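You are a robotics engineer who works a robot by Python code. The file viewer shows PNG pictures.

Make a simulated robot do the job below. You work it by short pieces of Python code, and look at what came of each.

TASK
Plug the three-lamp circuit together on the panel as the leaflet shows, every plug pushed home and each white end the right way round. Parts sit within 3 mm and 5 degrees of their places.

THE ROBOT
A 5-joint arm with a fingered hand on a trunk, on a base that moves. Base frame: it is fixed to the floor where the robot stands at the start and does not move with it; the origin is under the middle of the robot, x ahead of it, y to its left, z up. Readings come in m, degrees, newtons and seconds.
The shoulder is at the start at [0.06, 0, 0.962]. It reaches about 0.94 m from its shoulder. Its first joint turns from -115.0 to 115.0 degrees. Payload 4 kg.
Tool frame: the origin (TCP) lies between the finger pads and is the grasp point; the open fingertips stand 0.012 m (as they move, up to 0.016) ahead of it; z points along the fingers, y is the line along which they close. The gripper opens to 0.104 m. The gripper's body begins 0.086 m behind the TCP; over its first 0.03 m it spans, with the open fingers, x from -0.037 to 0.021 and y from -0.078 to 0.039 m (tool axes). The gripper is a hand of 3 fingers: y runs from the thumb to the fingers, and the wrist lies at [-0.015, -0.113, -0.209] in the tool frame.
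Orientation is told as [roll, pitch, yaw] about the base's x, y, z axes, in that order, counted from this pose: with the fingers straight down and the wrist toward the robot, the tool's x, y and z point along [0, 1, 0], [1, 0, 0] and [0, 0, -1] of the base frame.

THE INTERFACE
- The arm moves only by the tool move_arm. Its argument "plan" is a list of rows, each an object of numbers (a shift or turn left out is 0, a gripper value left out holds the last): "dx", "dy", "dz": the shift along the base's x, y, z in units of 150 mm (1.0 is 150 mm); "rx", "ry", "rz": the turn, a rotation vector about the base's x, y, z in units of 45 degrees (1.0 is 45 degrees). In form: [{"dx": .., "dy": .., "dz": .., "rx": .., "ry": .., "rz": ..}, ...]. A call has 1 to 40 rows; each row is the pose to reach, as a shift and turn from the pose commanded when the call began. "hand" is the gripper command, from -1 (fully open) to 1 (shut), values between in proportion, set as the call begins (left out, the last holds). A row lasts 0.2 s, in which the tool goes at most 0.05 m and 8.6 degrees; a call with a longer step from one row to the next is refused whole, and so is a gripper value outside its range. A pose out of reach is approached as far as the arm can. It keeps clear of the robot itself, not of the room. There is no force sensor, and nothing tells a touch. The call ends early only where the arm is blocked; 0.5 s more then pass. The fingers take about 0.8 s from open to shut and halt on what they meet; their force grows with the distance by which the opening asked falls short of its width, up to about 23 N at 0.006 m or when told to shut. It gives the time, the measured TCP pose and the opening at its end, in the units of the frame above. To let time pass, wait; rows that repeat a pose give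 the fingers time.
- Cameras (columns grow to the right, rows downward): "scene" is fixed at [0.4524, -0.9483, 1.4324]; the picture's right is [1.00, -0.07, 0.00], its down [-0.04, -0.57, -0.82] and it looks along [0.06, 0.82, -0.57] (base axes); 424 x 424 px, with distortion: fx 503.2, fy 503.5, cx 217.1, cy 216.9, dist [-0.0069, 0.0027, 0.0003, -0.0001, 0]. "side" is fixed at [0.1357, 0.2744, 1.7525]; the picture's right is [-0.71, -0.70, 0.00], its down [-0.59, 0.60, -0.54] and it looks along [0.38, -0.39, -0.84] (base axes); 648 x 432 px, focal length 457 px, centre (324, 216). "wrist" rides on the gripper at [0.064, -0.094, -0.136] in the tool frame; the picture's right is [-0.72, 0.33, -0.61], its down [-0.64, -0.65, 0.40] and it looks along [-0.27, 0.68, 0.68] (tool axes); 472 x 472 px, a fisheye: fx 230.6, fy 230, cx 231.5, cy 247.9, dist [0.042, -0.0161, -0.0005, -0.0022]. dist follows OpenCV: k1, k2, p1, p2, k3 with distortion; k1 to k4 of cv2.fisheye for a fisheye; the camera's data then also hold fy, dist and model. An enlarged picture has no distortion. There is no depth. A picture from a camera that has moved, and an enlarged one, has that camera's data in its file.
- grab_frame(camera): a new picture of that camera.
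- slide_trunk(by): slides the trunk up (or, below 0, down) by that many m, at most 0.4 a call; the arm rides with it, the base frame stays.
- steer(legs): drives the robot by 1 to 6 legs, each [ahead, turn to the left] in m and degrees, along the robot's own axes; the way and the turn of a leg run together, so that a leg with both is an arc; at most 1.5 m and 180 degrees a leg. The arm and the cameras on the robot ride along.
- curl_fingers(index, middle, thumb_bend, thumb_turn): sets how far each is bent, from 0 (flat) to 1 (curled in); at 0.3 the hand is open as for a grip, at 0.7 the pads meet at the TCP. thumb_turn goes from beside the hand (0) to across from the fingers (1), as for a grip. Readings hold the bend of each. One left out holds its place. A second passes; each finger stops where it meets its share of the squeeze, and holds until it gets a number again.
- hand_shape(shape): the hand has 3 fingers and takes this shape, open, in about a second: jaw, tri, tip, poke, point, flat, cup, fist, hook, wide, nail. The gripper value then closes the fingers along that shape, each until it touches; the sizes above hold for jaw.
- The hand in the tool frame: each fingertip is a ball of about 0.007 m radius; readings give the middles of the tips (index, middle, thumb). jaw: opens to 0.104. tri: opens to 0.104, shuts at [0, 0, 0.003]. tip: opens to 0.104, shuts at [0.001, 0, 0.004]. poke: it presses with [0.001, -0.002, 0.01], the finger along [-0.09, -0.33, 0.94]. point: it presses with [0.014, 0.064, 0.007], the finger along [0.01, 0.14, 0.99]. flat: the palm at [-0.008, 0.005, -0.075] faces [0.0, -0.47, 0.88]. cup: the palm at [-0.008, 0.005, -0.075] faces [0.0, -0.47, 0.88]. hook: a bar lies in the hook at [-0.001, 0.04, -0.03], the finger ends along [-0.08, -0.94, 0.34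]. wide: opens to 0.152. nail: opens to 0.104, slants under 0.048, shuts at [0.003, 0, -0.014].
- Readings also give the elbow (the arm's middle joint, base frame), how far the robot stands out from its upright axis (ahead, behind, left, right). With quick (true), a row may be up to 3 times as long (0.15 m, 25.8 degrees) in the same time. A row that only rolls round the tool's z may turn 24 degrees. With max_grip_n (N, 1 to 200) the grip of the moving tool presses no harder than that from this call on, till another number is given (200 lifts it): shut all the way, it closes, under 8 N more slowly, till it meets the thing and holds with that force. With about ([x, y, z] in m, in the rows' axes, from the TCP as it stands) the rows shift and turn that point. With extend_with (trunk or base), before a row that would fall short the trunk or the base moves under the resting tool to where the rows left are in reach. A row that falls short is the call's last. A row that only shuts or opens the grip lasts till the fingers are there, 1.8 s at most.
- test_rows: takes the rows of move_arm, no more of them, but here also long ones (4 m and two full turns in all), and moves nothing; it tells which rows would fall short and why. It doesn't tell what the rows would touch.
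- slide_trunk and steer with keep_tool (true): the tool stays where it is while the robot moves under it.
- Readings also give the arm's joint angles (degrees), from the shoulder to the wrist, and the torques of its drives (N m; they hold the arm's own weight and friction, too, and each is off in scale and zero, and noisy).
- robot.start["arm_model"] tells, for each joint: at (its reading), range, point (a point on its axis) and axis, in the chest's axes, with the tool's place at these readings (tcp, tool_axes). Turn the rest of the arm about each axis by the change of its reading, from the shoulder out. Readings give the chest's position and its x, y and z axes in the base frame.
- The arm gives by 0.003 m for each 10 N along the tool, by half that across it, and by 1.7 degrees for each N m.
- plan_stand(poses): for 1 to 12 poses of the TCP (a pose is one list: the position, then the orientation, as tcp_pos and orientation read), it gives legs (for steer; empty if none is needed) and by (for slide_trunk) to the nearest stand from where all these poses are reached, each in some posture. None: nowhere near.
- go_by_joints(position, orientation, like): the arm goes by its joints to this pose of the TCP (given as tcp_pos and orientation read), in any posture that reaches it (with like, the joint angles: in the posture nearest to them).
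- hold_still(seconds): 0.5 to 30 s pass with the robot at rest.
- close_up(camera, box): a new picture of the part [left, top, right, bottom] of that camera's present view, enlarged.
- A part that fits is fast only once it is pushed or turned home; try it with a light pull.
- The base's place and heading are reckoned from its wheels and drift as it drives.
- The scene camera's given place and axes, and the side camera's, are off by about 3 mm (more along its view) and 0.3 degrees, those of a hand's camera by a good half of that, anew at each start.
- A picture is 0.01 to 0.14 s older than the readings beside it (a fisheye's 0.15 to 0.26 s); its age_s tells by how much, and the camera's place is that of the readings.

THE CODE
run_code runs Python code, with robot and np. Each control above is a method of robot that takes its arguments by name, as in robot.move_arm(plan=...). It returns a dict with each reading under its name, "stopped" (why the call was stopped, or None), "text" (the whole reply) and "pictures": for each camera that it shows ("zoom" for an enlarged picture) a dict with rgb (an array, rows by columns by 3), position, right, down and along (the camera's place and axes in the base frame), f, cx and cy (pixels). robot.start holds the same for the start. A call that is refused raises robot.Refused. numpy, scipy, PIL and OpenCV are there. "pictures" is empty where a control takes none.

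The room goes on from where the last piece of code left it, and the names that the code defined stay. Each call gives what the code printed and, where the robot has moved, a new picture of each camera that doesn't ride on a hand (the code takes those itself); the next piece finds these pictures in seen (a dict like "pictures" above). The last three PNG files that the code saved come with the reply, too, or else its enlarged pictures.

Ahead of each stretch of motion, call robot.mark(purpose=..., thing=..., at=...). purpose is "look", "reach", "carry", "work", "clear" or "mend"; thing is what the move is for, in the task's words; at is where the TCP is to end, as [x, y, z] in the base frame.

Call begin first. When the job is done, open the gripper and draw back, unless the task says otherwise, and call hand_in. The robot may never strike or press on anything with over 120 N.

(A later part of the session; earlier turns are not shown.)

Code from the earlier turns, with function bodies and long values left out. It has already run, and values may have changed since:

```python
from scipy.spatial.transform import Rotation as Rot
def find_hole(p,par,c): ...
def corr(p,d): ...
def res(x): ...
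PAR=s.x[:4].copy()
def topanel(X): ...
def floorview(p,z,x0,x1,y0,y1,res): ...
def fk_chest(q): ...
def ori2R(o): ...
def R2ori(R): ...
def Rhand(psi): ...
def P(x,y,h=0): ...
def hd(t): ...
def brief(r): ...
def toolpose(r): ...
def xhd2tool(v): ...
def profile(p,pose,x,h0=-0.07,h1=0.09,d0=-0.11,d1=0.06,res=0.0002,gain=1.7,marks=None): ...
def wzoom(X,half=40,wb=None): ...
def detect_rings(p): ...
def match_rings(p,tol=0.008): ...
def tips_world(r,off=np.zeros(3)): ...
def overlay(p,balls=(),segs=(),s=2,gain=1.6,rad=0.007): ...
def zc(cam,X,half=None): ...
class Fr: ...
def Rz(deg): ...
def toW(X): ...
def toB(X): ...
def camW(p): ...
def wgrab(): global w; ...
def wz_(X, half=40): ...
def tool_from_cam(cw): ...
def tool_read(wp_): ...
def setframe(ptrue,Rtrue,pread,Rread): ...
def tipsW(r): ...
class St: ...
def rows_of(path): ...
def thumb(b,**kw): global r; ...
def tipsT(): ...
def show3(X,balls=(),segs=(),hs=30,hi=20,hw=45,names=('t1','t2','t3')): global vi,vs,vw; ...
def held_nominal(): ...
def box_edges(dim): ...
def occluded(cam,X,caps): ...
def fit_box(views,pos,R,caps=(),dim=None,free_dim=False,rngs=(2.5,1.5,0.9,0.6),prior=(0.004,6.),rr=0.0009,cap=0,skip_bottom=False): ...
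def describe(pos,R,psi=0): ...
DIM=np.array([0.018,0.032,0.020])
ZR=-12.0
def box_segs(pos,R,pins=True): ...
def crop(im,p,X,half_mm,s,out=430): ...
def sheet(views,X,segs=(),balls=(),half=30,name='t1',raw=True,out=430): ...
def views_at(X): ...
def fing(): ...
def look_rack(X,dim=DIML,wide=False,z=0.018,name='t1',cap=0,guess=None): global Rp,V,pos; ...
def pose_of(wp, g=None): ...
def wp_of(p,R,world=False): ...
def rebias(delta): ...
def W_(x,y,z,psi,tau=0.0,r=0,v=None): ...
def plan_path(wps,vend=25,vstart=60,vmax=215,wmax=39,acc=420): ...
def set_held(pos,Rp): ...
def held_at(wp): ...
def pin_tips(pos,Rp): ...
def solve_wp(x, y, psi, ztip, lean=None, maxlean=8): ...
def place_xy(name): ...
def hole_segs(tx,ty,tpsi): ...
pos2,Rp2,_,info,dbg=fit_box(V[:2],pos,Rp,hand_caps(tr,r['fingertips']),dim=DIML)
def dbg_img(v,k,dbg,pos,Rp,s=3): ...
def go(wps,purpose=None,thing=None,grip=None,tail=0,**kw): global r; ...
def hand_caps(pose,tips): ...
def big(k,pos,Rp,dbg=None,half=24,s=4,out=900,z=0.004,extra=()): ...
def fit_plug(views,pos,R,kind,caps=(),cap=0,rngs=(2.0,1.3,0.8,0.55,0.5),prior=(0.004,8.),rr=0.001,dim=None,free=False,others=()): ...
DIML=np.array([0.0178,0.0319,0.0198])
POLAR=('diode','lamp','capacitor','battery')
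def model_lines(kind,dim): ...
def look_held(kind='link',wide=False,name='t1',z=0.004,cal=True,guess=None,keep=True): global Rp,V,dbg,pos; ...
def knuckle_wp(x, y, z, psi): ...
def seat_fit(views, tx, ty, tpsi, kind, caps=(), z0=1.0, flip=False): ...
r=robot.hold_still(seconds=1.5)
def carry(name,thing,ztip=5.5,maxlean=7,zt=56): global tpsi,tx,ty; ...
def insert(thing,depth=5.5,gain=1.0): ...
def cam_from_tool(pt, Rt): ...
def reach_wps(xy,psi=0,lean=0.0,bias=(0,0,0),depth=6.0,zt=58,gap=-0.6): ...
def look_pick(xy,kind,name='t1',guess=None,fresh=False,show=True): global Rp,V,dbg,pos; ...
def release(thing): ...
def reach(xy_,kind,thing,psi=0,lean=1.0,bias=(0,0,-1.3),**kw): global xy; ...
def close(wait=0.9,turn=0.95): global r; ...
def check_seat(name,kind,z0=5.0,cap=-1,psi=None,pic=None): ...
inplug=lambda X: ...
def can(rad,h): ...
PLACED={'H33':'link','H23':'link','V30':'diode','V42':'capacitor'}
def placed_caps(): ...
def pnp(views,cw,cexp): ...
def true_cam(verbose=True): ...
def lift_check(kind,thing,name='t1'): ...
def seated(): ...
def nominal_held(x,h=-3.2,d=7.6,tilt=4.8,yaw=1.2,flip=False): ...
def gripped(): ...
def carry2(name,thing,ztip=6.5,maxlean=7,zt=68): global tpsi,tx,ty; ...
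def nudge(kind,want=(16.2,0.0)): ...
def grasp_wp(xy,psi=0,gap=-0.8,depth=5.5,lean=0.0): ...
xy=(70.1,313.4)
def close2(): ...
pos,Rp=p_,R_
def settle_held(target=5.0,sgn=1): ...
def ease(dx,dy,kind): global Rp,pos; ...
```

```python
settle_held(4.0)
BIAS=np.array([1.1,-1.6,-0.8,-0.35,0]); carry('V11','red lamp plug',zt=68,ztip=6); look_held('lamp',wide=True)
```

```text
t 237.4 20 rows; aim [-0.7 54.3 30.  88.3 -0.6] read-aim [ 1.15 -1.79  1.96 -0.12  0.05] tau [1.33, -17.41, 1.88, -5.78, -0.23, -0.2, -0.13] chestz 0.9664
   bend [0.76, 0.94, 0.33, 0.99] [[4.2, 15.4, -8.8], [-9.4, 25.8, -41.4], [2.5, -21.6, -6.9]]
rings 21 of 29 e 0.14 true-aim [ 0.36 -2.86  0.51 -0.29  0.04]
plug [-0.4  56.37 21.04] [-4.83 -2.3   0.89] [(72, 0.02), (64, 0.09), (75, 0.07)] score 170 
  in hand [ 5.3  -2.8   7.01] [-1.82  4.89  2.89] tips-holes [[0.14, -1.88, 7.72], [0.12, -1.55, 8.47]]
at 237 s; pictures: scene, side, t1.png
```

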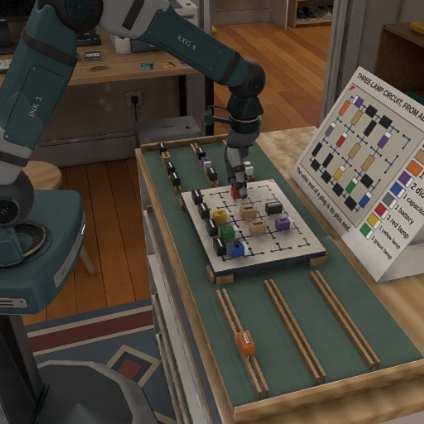

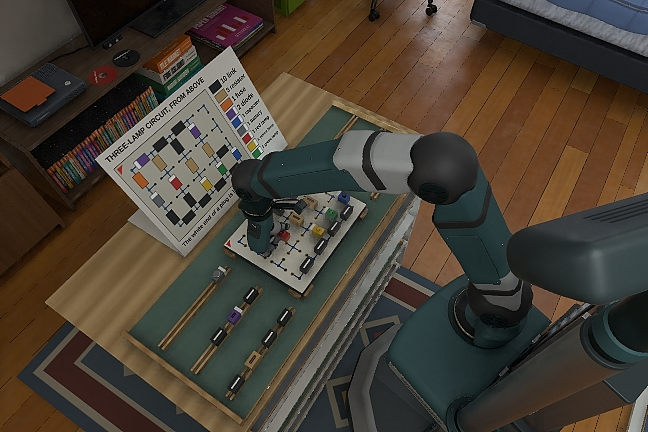

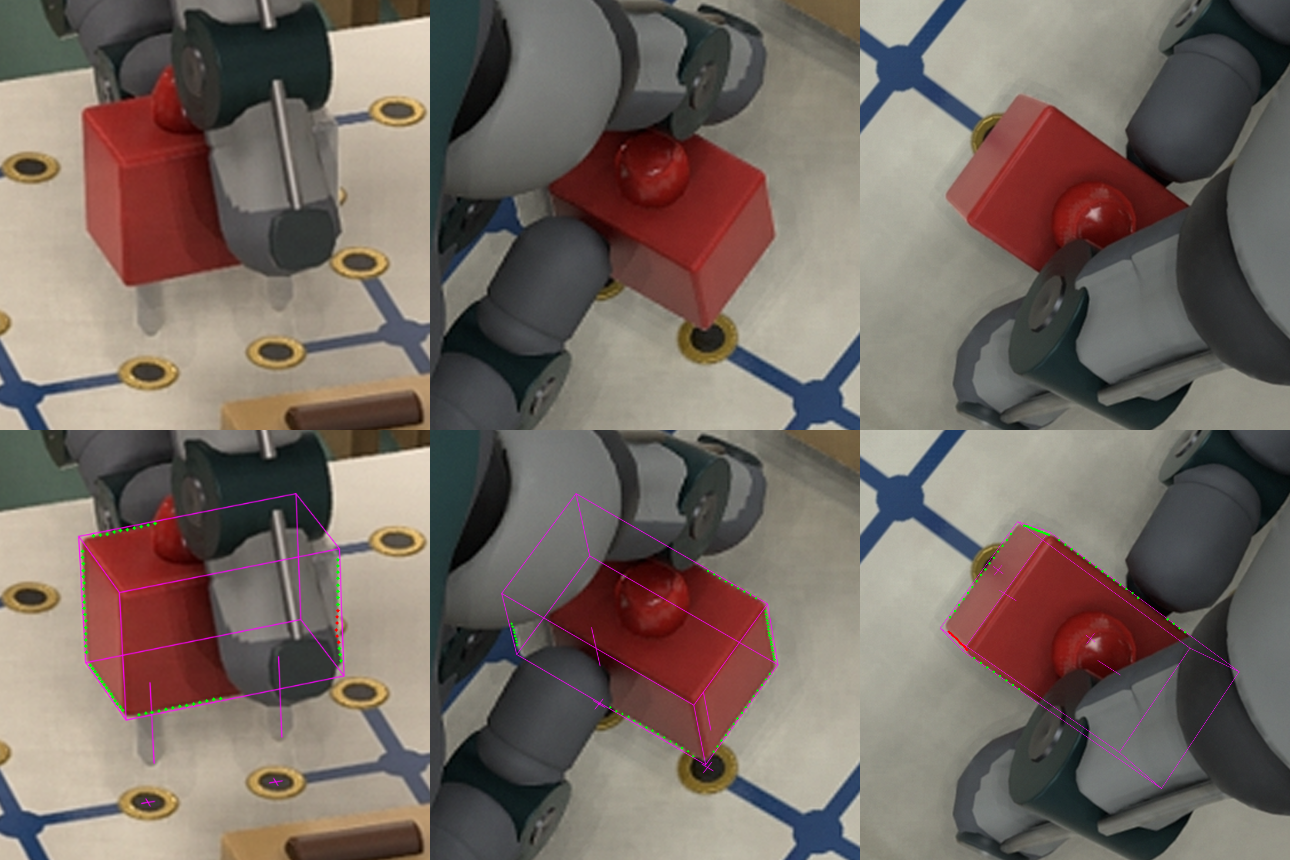

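```python
insert('red lamp plug',depth=7.5); look_held('lamp',wide=True,name='t2')
if seated():
    PLACED['V11']='lamp'; release('red lamp plug')
    reach((-20,313),'link','link plug',lean=0.0,bias=(2.6,-0.4,-1.3),depth=6.0,gap=-1.0)
```

```text
t 239.1 8 rows; aim [-0.1 54.3 13.6 87.3 -0.6] read-aim [ 1.5  -1.43  3.02  0.38 -0.13] tau [1.61, -15.34, 1.7, -4.85, -0.17, -0.22, -0.08] chestz 0.9664
   bend [0.77, 0.94, 0.33, 1.0] [[5.4, 14.3, -9.6], [-9.4, 25.8, -41.4], [2.2, -23.0, -8.3]]
rings 20 of 28 e 0.16 true-aim [ 1.55 -2.35  1.73 -0.1   0.  ]
plug [ 0.59 57.16  7.4 ] [-2.43  2.35  0.06] [(62, 0.07), (60, 0.06), (71, 0.07)] score 156 
  in hand [ 6.23 -2.53  5.47] [2.89 2.6  2.84] tips-holes [[0.07, -0.39, -5.18], [0.05, -0.39, -5.96]]
pins in: True
t 240.0 thumb 0.3 index [ 5.4 14.3 -9.6] thumb [  7.  -34.  -16.6] w 0.0336 read-aim [ 1.52 -2.64  1.26  0.1   0.13]
t 244.5 22 rows; aim [-28.1 313.4  -4.    0.    0. ] read-aim [ 0.57 -0.85  0.08  0.18  0.33] tau [1.62, -20.8, 1.57, -6.74, -0.18, -0.24, -0.1] chestz 0.9664
   bend [0.77, 0.94, 0.34, 0.96] [[5.4, 14.3, -9.6], [-9.4, 25.8, -41.4], [7.3, -48.4, -36.3]]
true-aim [ 2.55 -0.11 -1.31] plug [-20.26 313.13 -12.31] [0.1  0.05 0.18] [(164, 0.07), (83, 0.03), (104, 0.03)] 
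  in hand [ 4.86 -2.4   4.49] [ 0.16 -0.03  0.3 ] index in plug [16.7  0.5 14.1] thumb [-46.    2.8  40.8]
at 245 s; pictures: scene, side, t2.png, t1.png
```

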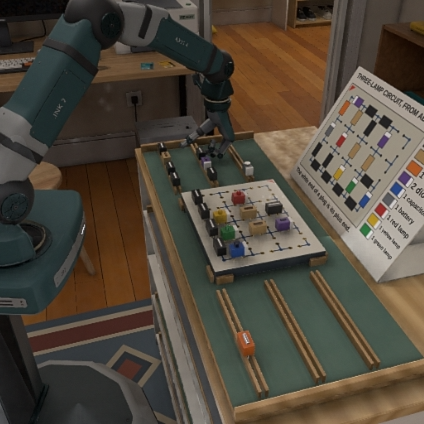

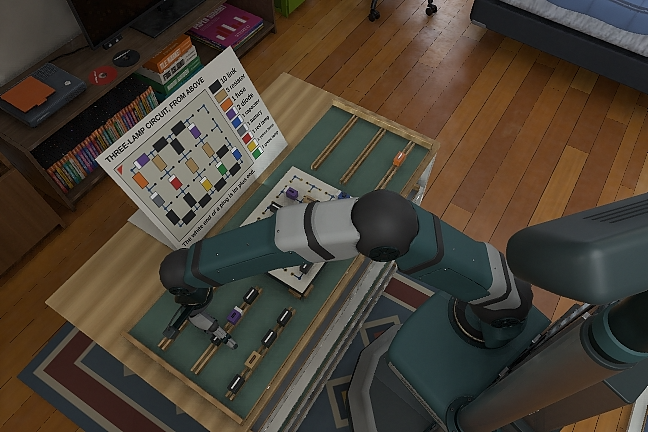

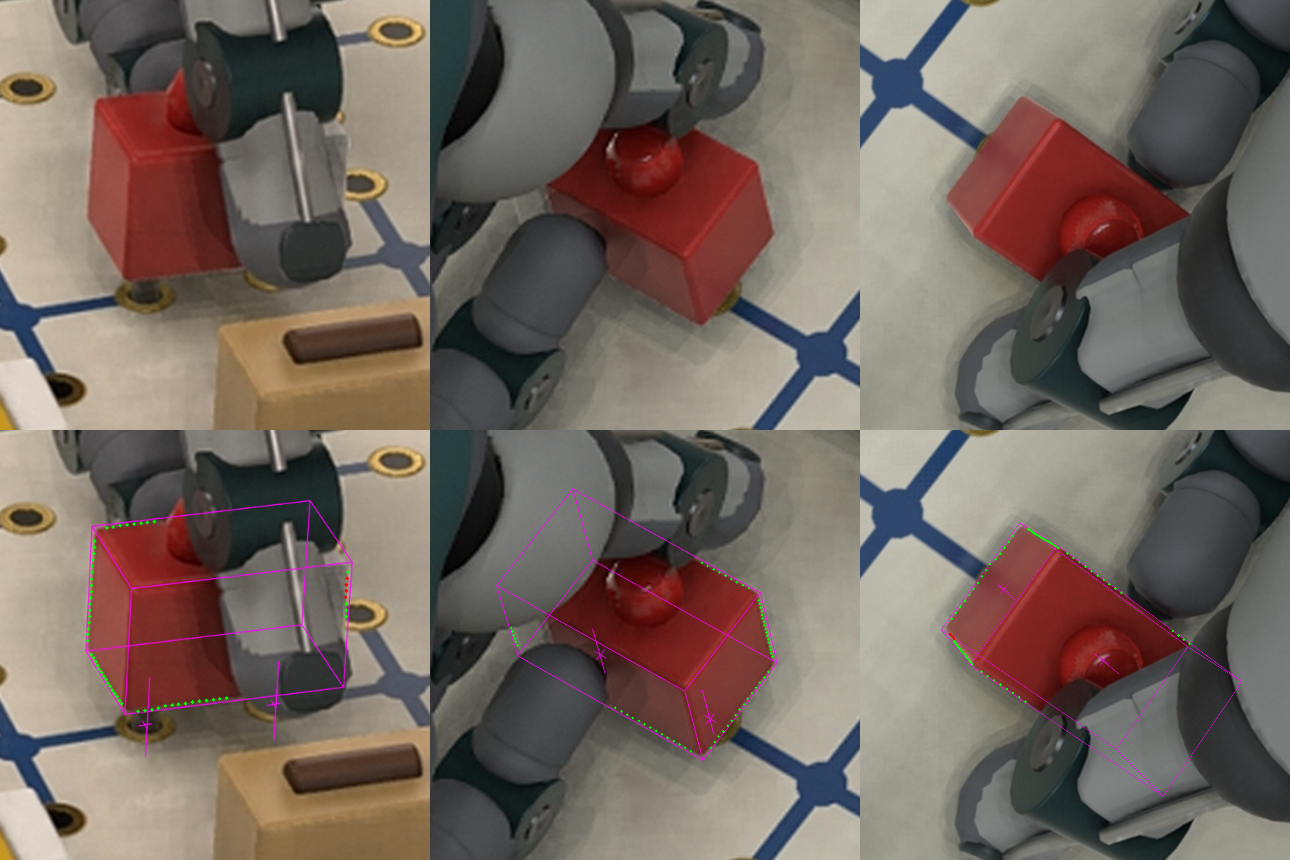

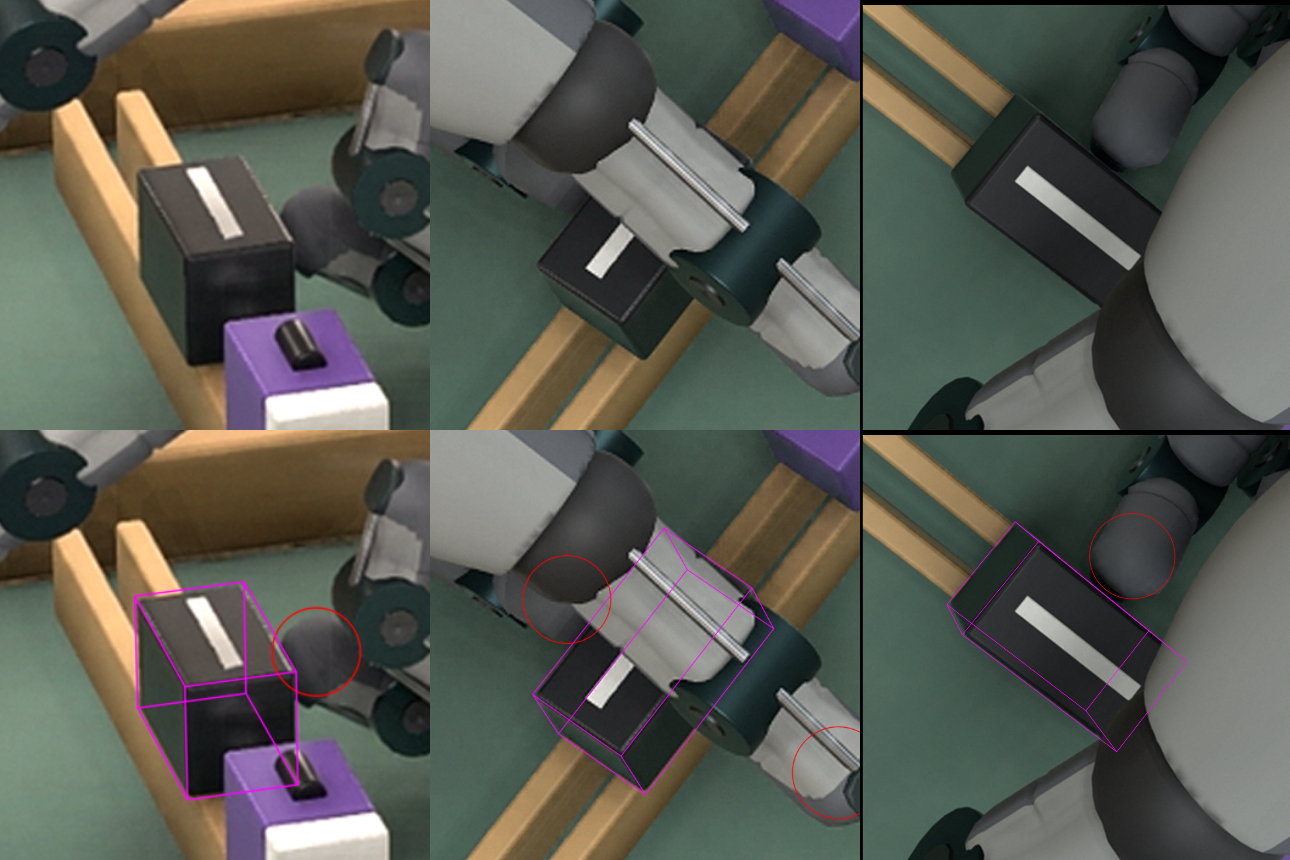

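```python
def lifted():
    z=describe(pos,Rp)[0][2]; ok=z>ZR+5 and dbg[4]>80; print('lifted',ok,round(z,1),round(dbg[4])); return ok
close2(); lift_check('link','link plug',name='t0')
if lifted():
    settle_held(4.0); BIAS=np.array([0.9,-2.0,-0.6,-0.3,0]); carry('V12','link plug',zt=68,ztip=6); look_held('link',wide=True)
```

```text
t 245.8 thumb 0.72 index [ 5.4 14.3 -9.6] thumb [  1.3 -31.  -14.4] w 0.0306 read-aim [ 0.67 -0.87  0.08  0.18  0.33]
t 246.8 [1.54, -20.33, 1.59, -6.06, -0.22, -0.59, -0.05]
   bend [0.76, 0.94, 0.32, 0.99] [[5.4, 14.3, -9.6], [-9.4, 25.8, -41.4], [3.3, -23.2, -8.1]]
index loaded False
t 247.6 4 rows; aim [-28.1 313.4   7.    0.    0. ] read-aim [ 0.68 -1.28  1.08  0.18  0.33] tau [1.48, -20.22, 1.35, -6.69, -0.18, -0.12, -0.13] chestz 0.9664
   bend [0.76, 0.94, 0.32, 0.98] [[5.3, 15.4, -9.1], [-9.4, 25.8, -41.4], [2.3, -22.7, -8.6]]
true-aim [ 2.53 -1.7  -1.31] plug [-20.15 312.87  -3.06] [-0.6   2.63  1.77] [(107, 0.07), (71, 0.03), (115, 0.03)] 
  in hand [ 6.19 -2.27  6.25] [-0.55  2.55  1.89] index in plug [16.9 -1.6 16.1] thumb [-21.2  -3.3  13.9]
lifted True -3.1 259
t 251.7 20 rows; aim [-57.2  54.9  28.7  88.4  -0.5] read-aim [ 0.55 -1.53  1.49  0.08 -0.12] tau [2.06, -14.45, 1.4, -6.12, -0.12, -0.08, -0.12] chestz 0.9664
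   bend [0.76, 0.94, 0.33, 0.99] [[5.3, 15.4, -9.1], [-9.4, 25.8, -41.4], [2.3, -22.7, -8.6]]
rings 11 of 24 e 0.18 true-aim [ 1.17 -2.58 -0.57 -0.18 -0.09]
plug [-57.31  57.98  18.81] [-2.6  -0.33  0.34] [(77, 0.05), (94, 0.13), (118, 0.12)] score 210 
  in hand [ 6.56 -2.06  6.8 ] [0.17 2.7  2.13] tips-holes [[-0.23, 0.33, 5.77], [-0.23, 0.45, 5.88]]
at 252 s; pictures: scene, side, t0.png, t1.png
```

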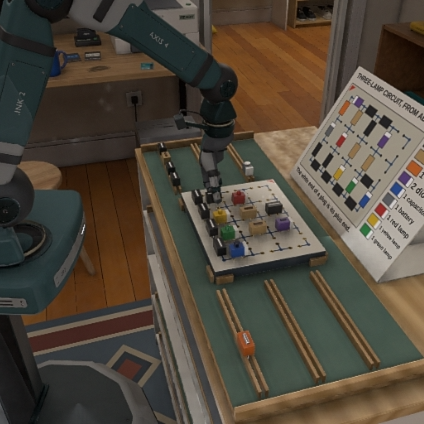

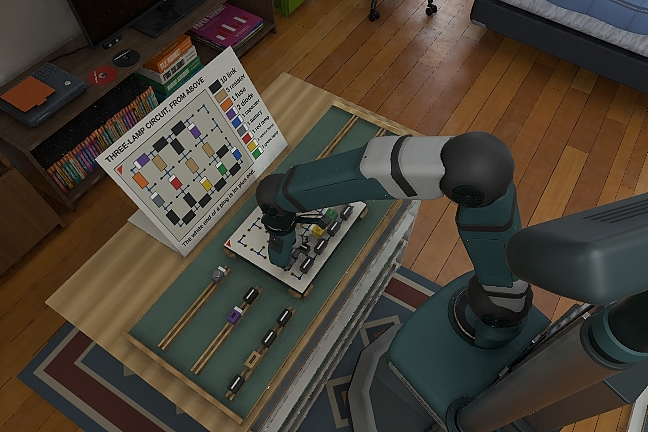

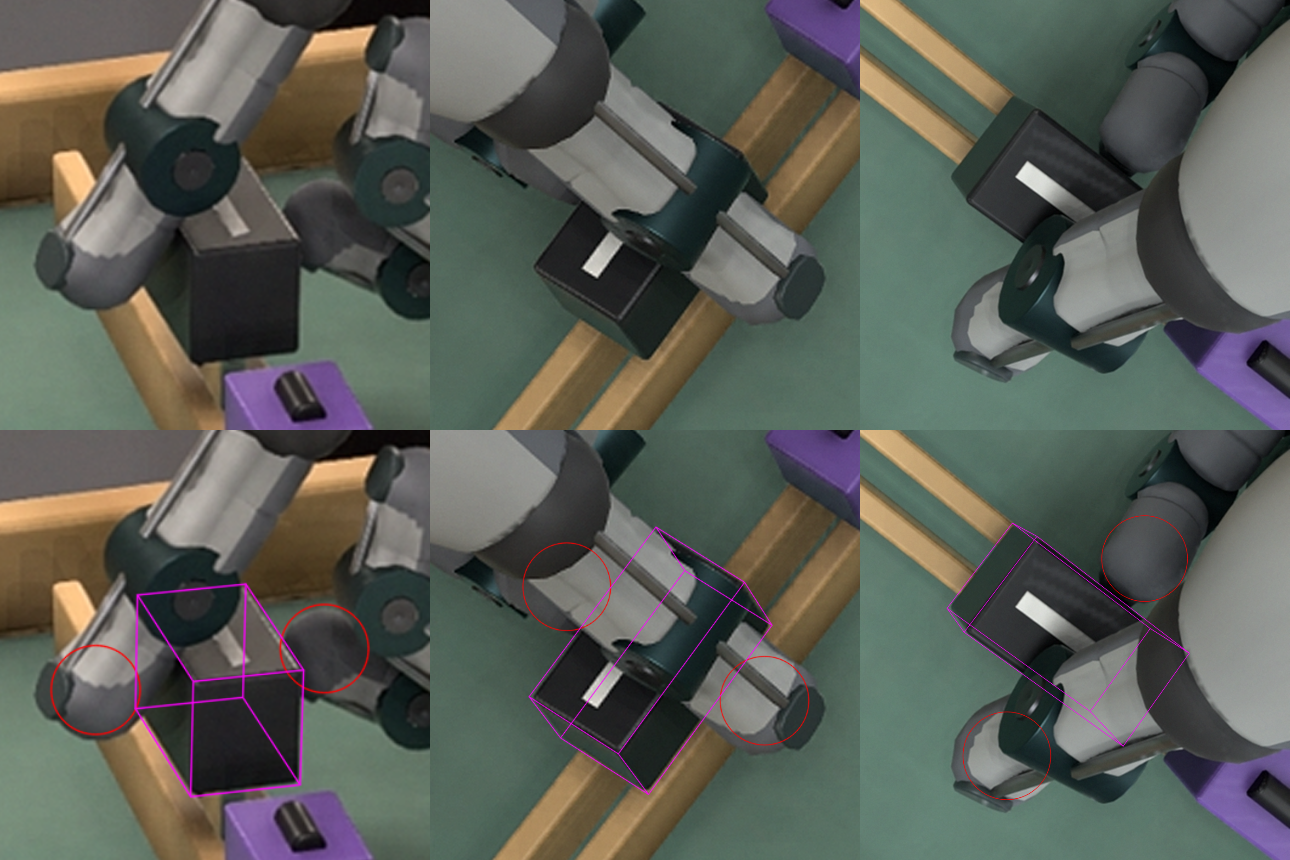

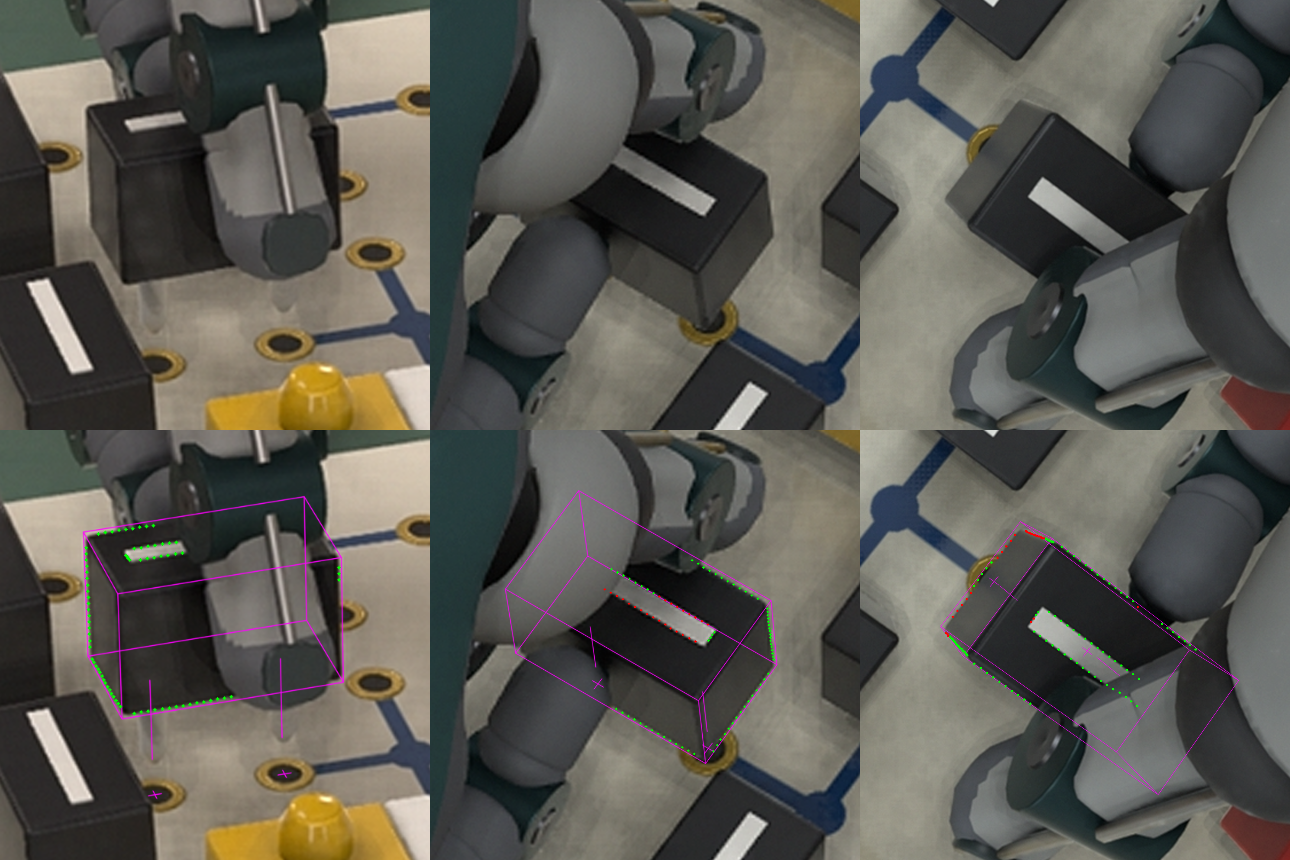

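```python
insert('link plug',depth=7.5); look_held('link',wide=True,name='t2')
if seated():
    PLACED['V12']='link'; release('link plug')
    reach((-110,313),'resistor','resistor plug',lean=0.0,bias=(2.7,-0.2,-1.3),depth=6.0,gap=-1.0)
```

```text
t 253.2 7 rows; aim [-56.9  53.5  14.6  88.   -0.5] read-aim [ 2.02 -1.46  1.01 -0.01 -0.2 ] tau [1.36, -13.76, 1.52, -4.96, -0.22, -0.13, -0.1] chestz 0.9664
   bend [0.77, 0.94, 0.33, 0.99] [[5.4, 15.0, -10.0], [-9.4, 25.8, -41.4], [3.5, -22.9, -9.1]]
rings 18 of 22 e 0.2 true-aim [ 1.66 -2.56 -0.   -0.33 -0.12]
plug [-56.84  56.68   7.48] [-0.43  1.22 -0.06] [(68, 0.05), (90, 0.09), (100, 0.06)] score 220 
  in hand [ 6.95 -2.05  4.58] [1.79 0.58 2.23] tips-holes [[-0.12, -0.41, -5.32], [-0.12, -0.43, -5.72]]
pins in: True
t 254.5 thumb 0.3 index [ 5.1 14.1 -8.1] thumb [  7.7 -37.4 -20.5] w 0.0374 read-aim [ 1.08 -2.49 -0.29 -0.01 -0.2 ]
t 259.0 22 rows; aim [-118.2  313.2   -4.     0.     0. ] read-aim [ 0.98 -3.43  0.36  0.08  0.25] tau [1.47, -17.79, 1.57, -6.15, -0.21, -0.2, -0.12] chestz 0.9664
   bend [0.77, 0.94, 0.33, 0.96] [[5.1, 14.1, -8.1], [-9.4, 25.8, -41.4], [4.8, -49.3, -34.4]]
true-aim [ 1.34 -1.78 -1.3 ] plug [-114.29  313.07  -12.83] [ 0.13 16.49 -0.63] [(85, 0.29), (43, 0.1), (53, 0.13)] 
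  in hand [ 6.67 -5.12  5.02] [ 0.17 16.41 -0.5 ] index in plug [14.8 -1.4 18.1] thumb [-53.5  -2.2  25.3]
at 259 s; pictures: scene, side, t2.png, t1.png
```

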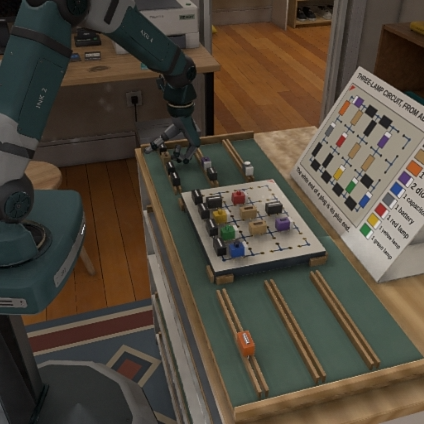

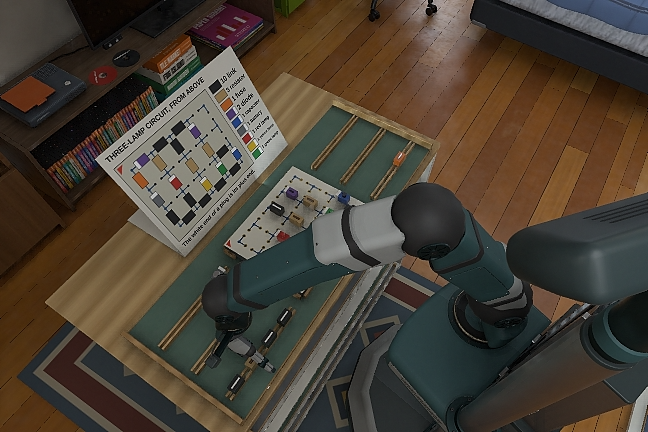

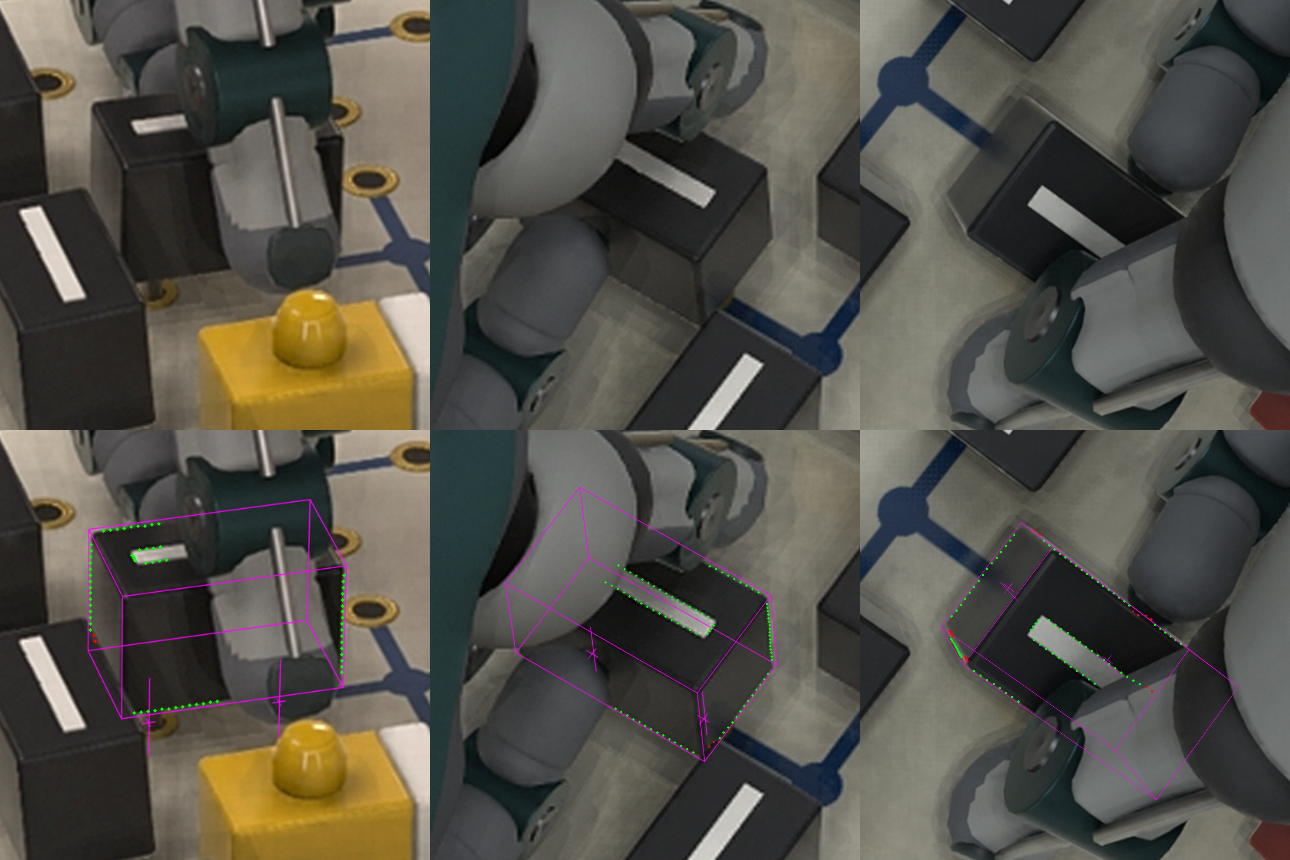

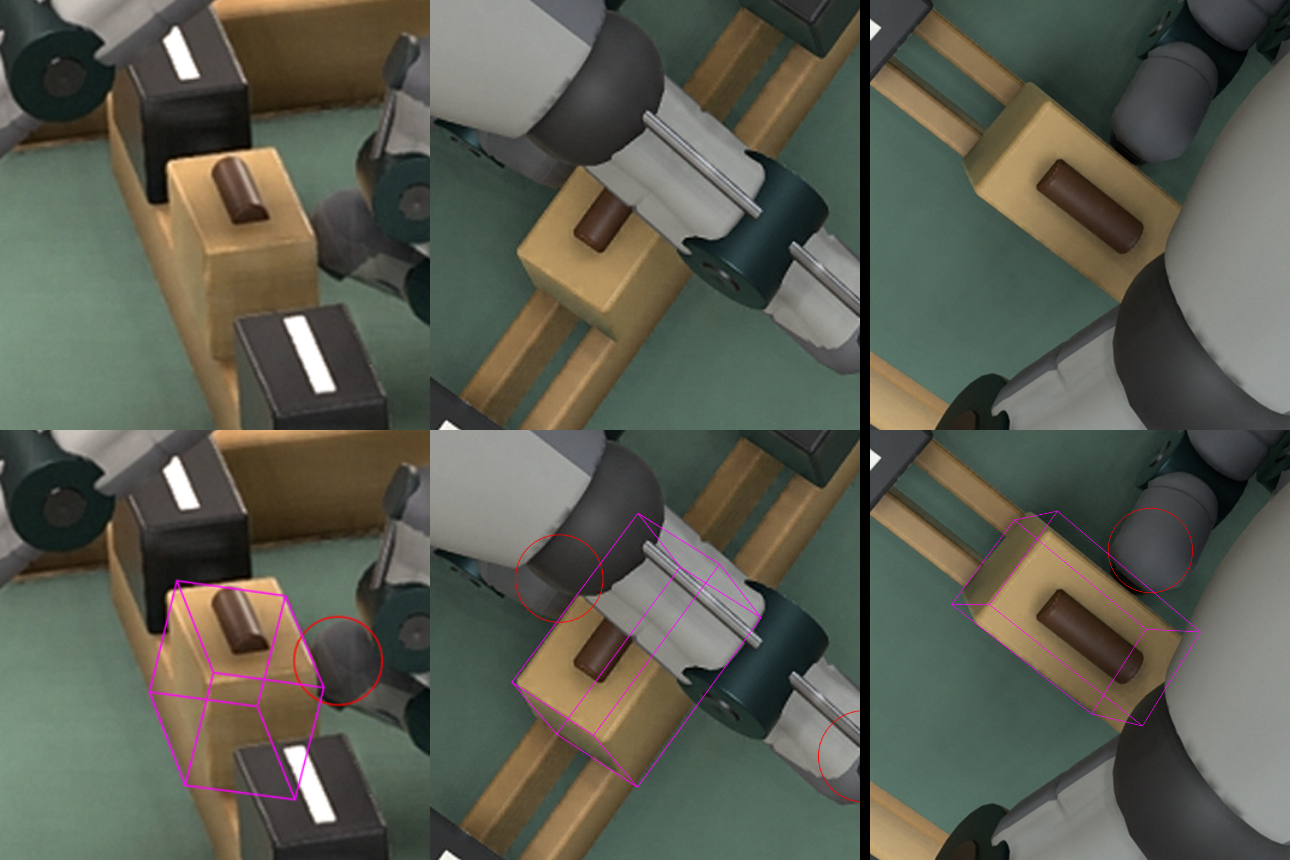

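```python
def look_pick2(xy,kind,name='t1',sgn=1):
    global pos,Rp
    X=P(xy[0]/1000,xy[1]/1000,ZR/1000); Vv=[zc('scene',X+[0,0,0.012],32),zc('side',X+[0,0,0.012],22)]
    p,R=pose_of(St.wp+np.r_[St.pb[:2],-1.3,-0.12,0.1]); caps=hand_caps((toW(p),Rz(Fr.yaw)@R),r['fingertips']); best=None
    for dx,tl in [(0,0),(-1,0),(-1.1,-3),(-1.2,-6),(-1.3,-9)]:
        o=fit_plug(Vv,P((xy[0]+sgn*dx)/1000,xy[1]/1000,(ZR-tl*0.12)/1000),Rz(PAR[3])@Rot.from_euler('y',sgn*tl,degrees=True).as_matrix(),kind,caps,cap=St.cap if kind in POLAR else 0,dim=DIML if kind=='link' else DIM,prior=(0.0015,3),rngs=(1.3,0.8,0.55))
        if best is None or o[4][4]>best[4][4]: best=o
    print('fixed cams',*[a_.round(2) for a_ in describe(best[0],best[1])],best[3],round(best[4][4]))
    look_pick(xy,kind,name=name,guess=(best[0],best[1]),fresh=True)
St.pb=np.array([2.7,-0.2,-1.3]); look_pick2(xy,'resistor')
```

```text
fixed cams [-110.02  313.16  -12.33] [ 0.46 -0.03  0.35] [(75, 0.06), (43, 0.05)] 89
true-aim [ 2.95 -1.82 -1.31] plug [-109.81  313.06  -12.28] [-0.09 -0.88  0.16] [(78, 0.07), (48, 0.03), (79, 0.03)] 
  in hand [ 6.71 -2.25  4.47] [-0.03 -0.96  0.28] index in plug [16.6 -1.7 12.3] thumb [-46.4  -1.7  39.7]
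at 259 s; pictures: t1.png
```

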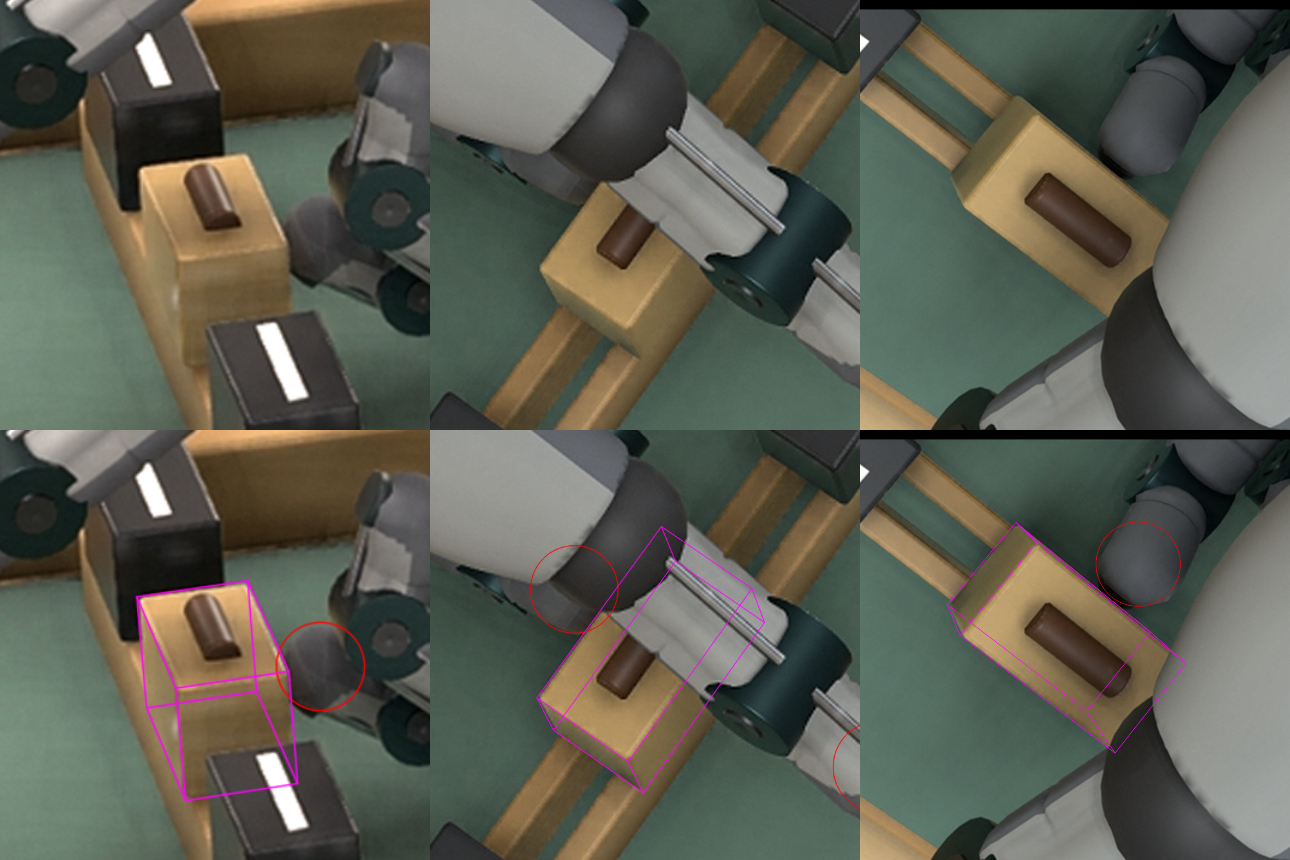

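```python
close2(); lift_check('resistor','resistor plug',name='t0')
if lifted():
    settle_held(4.0); BIAS=np.array([1.1,-2.5,-0.4,-0.25,0]); carry('V10','resistor plug',zt=68,ztip=6); look_held('resistor',wide=True)
```

```text
t 260.3 thumb 0.72 index [ 5.1 14.1 -8.1] thumb [  0.5 -33.3 -16.1] w 0.0323 read-aim [ 1.06 -3.55  0.46  0.08  0.25]
t 261.3 [1.97, -17.01, 1.73, -5.64, -0.18, -0.63, -0.04]
   bend [0.76, 0.94, 0.32, 0.99] [[5.1, 14.1, -8.1], [-9.4, 25.8, -41.4], [2.8, -23.8, -9.1]]
index loaded False
t 262.1 4 rows; aim [-118.2  313.2    7.     0.     0. ] read-aim [ 1.16 -1.72 -0.32 -0.04  0.15] tau [1.26, -17.12, 1.7, -6.13, -0.21, -0.15, -0.12] chestz 0.9664
   bend [0.76, 0.94, 0.32, 0.98] [[4.9, 15.1, -8.9], [-9.4, 25.8, -41.4], [3.7, -21.9, -8.1]]
true-aim [ 2.09 -0.72 -1.3 ] plug [-110.28  314.77   -2.91] [-2.9   2.66  1.12] [(83, 0.07), (57, 0.02), (76, 0.0)] 
  in hand [ 7.32 -1.86  6.1 ] [-2.84  2.58  1.23] index in plug [16.2 -3.5 15.6] thumb [-20.8  -3.9  13.1]
lifted True -2.9 176
t 266.2 20 rows; aim [58.2 55.1 28.3 88.9  2. ] read-aim [ 0.56 -0.79  2.17 -0.41 -0.19] tau [1.41, -20.39, 1.61, -6.31, -0.18, -0.14, -0.07] chestz 0.9664
   bend [0.76, 0.94, 0.33, 0.99] [[5.1, 15.1, -7.3], [-9.4, 25.8, -41.4], [3.1, -21.5, -7.5]]
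rings 24 of 29 e 0.24 true-aim [ 0.84 -1.55  0.62 -0.48 -0.26]
plug [55.79 58.71 20.13] [-6.55  1.47  0.1 ] [(55, 0.06), (77, 0.05), (76, 0.1)] score 153 
  in hand [ 8.13 -2.58  6.33] [-0.31  6.22  1.55] tips-holes [[-1.54, 0.23, 7.47], [-1.54, 0.23, 6.98]]
at 266 s; pictures: scene, side, t0.png, t1.png
```

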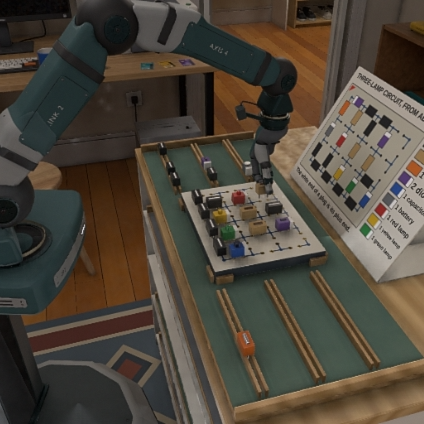

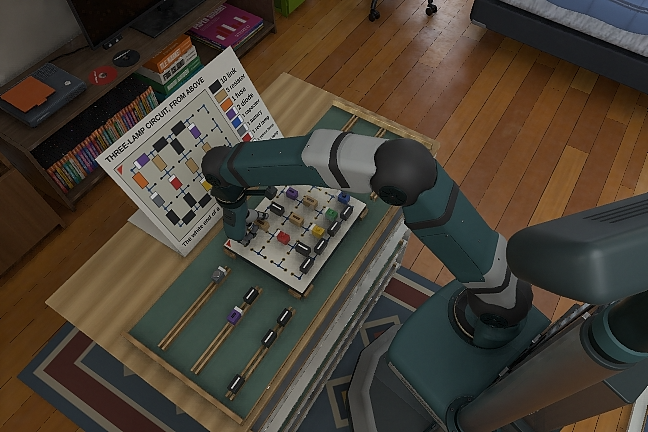

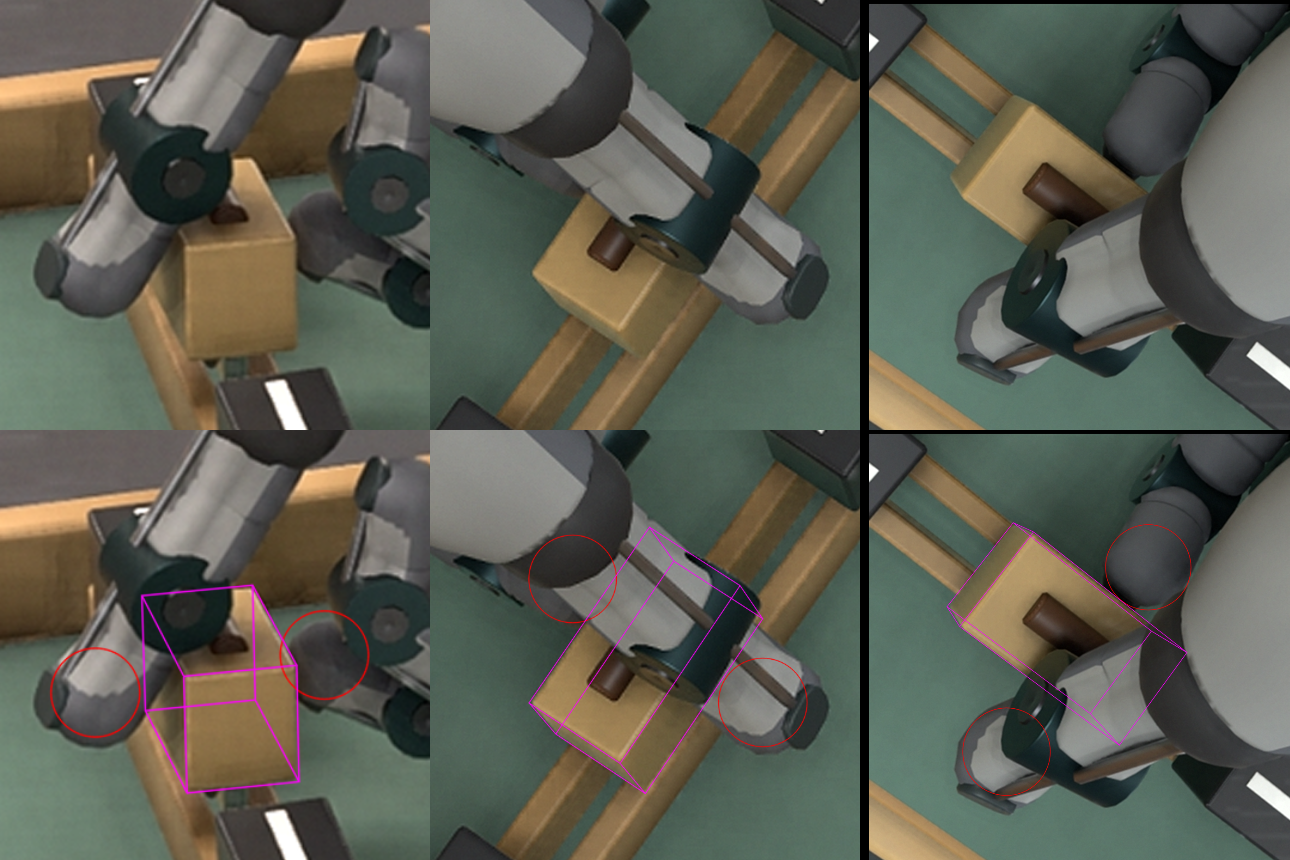

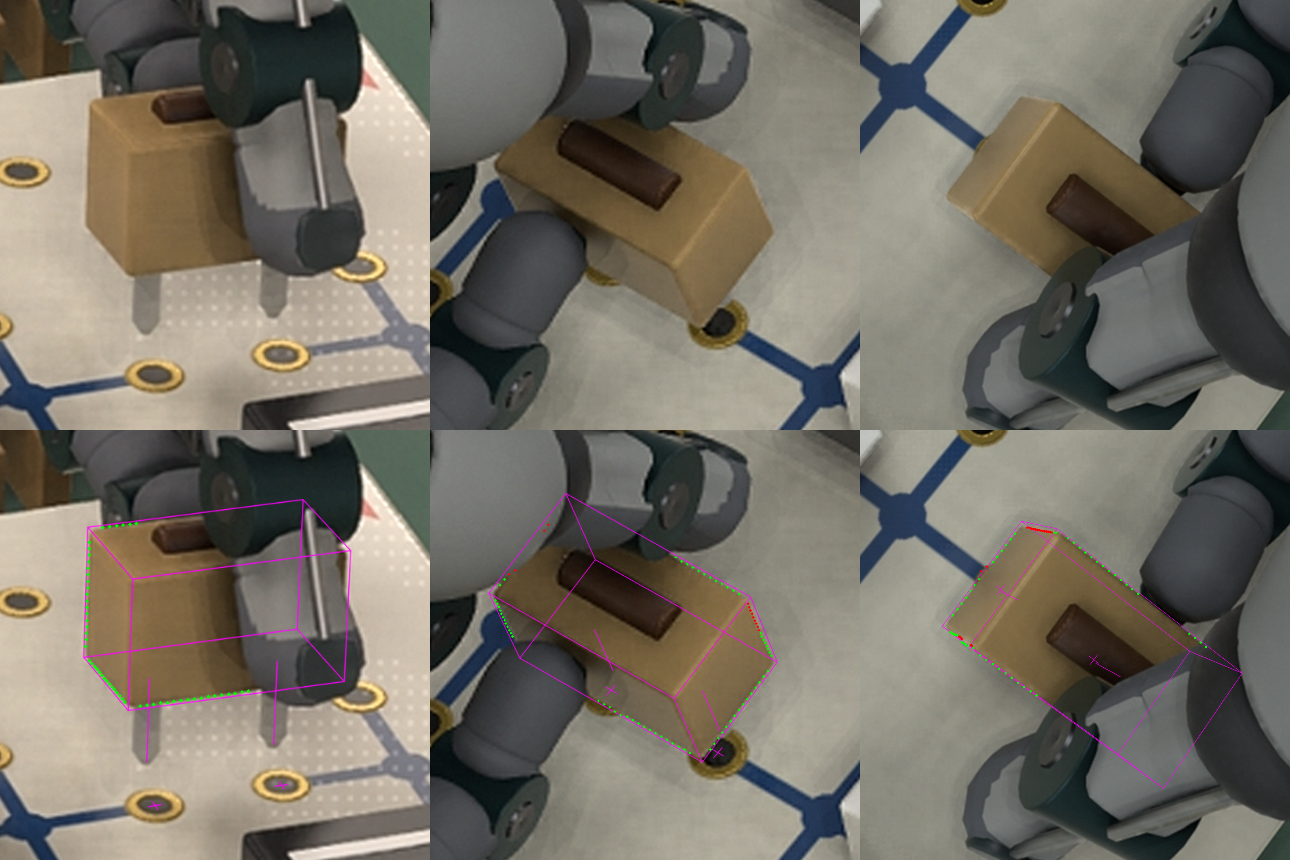

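```python
def reach(xy_,kind,thing,psi=0,lean=1.0,bias=(0,0,-1.3),**kw):
    global xy
    xy=xy_; go(reach_wps(xy,psi,lean,bias,**kw),purpose='reach',thing=thing,tail=2,vstart=30,vend=10); fing()
    look_pick2(xy,kind,sgn=1 if abs(psi)<90 else -1)
insert('resistor plug',depth=7.5); look_held('resistor',wide=True,name='t2')
if seated():
    PLACED['V10']='resistor'; release('resistor plug')
    reach((-110,-313),'fuse','fuse plug',lean=0.5,bias=(0.2,-1.0,-1.3),depth=6.0,gap=-1.0)
```

```text
t 267.9 8 rows; aim [59.2 52.5 12.8 88.9  2. ] read-aim [ 1.82 -2.05  2.47 -0.17 -0.36] tau [2.07, -18.79, 1.4, -5.31, -0.2, 0.03, -0.08] chestz 0.9664
   bend [0.77, 0.94, 0.33, 0.99] [[4.9, 14.7, -10.1], [-9.4, 25.8, -41.4], [3.8, -22.3, -7.9]]
rings 21 of 28 e 0.15 true-aim [ 1.91 -3.01  1.34 -0.48 -0.34]
plug [57.52 56.52  7.19] [2.41 3.4  0.05] [(55, 0.06), (71, 0.1), (62, 0.03)] score 143 
  in hand [ 8.59 -0.71  4.48] [ 1.82 -2.71  1.65] tips-holes [[-0.23, 0.04, -5.22], [-0.27, 0.08, -6.34]]
pins in: True
t 268.8 thumb 0.3 index [  4.9  14.7 -10.1] thumb [  7.6 -33.8 -17.2] w 0.0338 read-aim [ 0.59 -2.48  1.89 -0.29 -0.19]
t 273.3 22 rows; aim [-115.7 -312.    -3.9    0.     0.5] read-aim [ 0.06 -1.25  1.49  0.12  0.01] tau [1.95, -17.96, 1.44, -6.35, -0.23, -0.11, -0.12] chestz 0.9664
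   bend [0.77, 0.94, 0.33, 0.95] [[4.9, 14.7, -10.1], [-9.4, 25.8, -41.4], [6.3, -49.0, -34.5]]
fixed cams [-110.56 -312.74  -11.83] [ 0.55 -0.11  0.56] [(117, 0.07), (117, 0.09)] 179
true-aim [-0.91 -0.54 -1.3 ] plug [-110.6  -312.73  -11.81] [0.67 0.08 0.48] [(109, 0.08), (110, 0.09), (71, 0.03)] 
  in hand [ 4.74 -1.59  4.1 ] [ 0.28 -0.37  0.6 ] index in plug [16.4  0.1 14.1] thumb [-47.1   2.2  38.9]
at 273 s; pictures: scene, side, t2.png, t1.png
```

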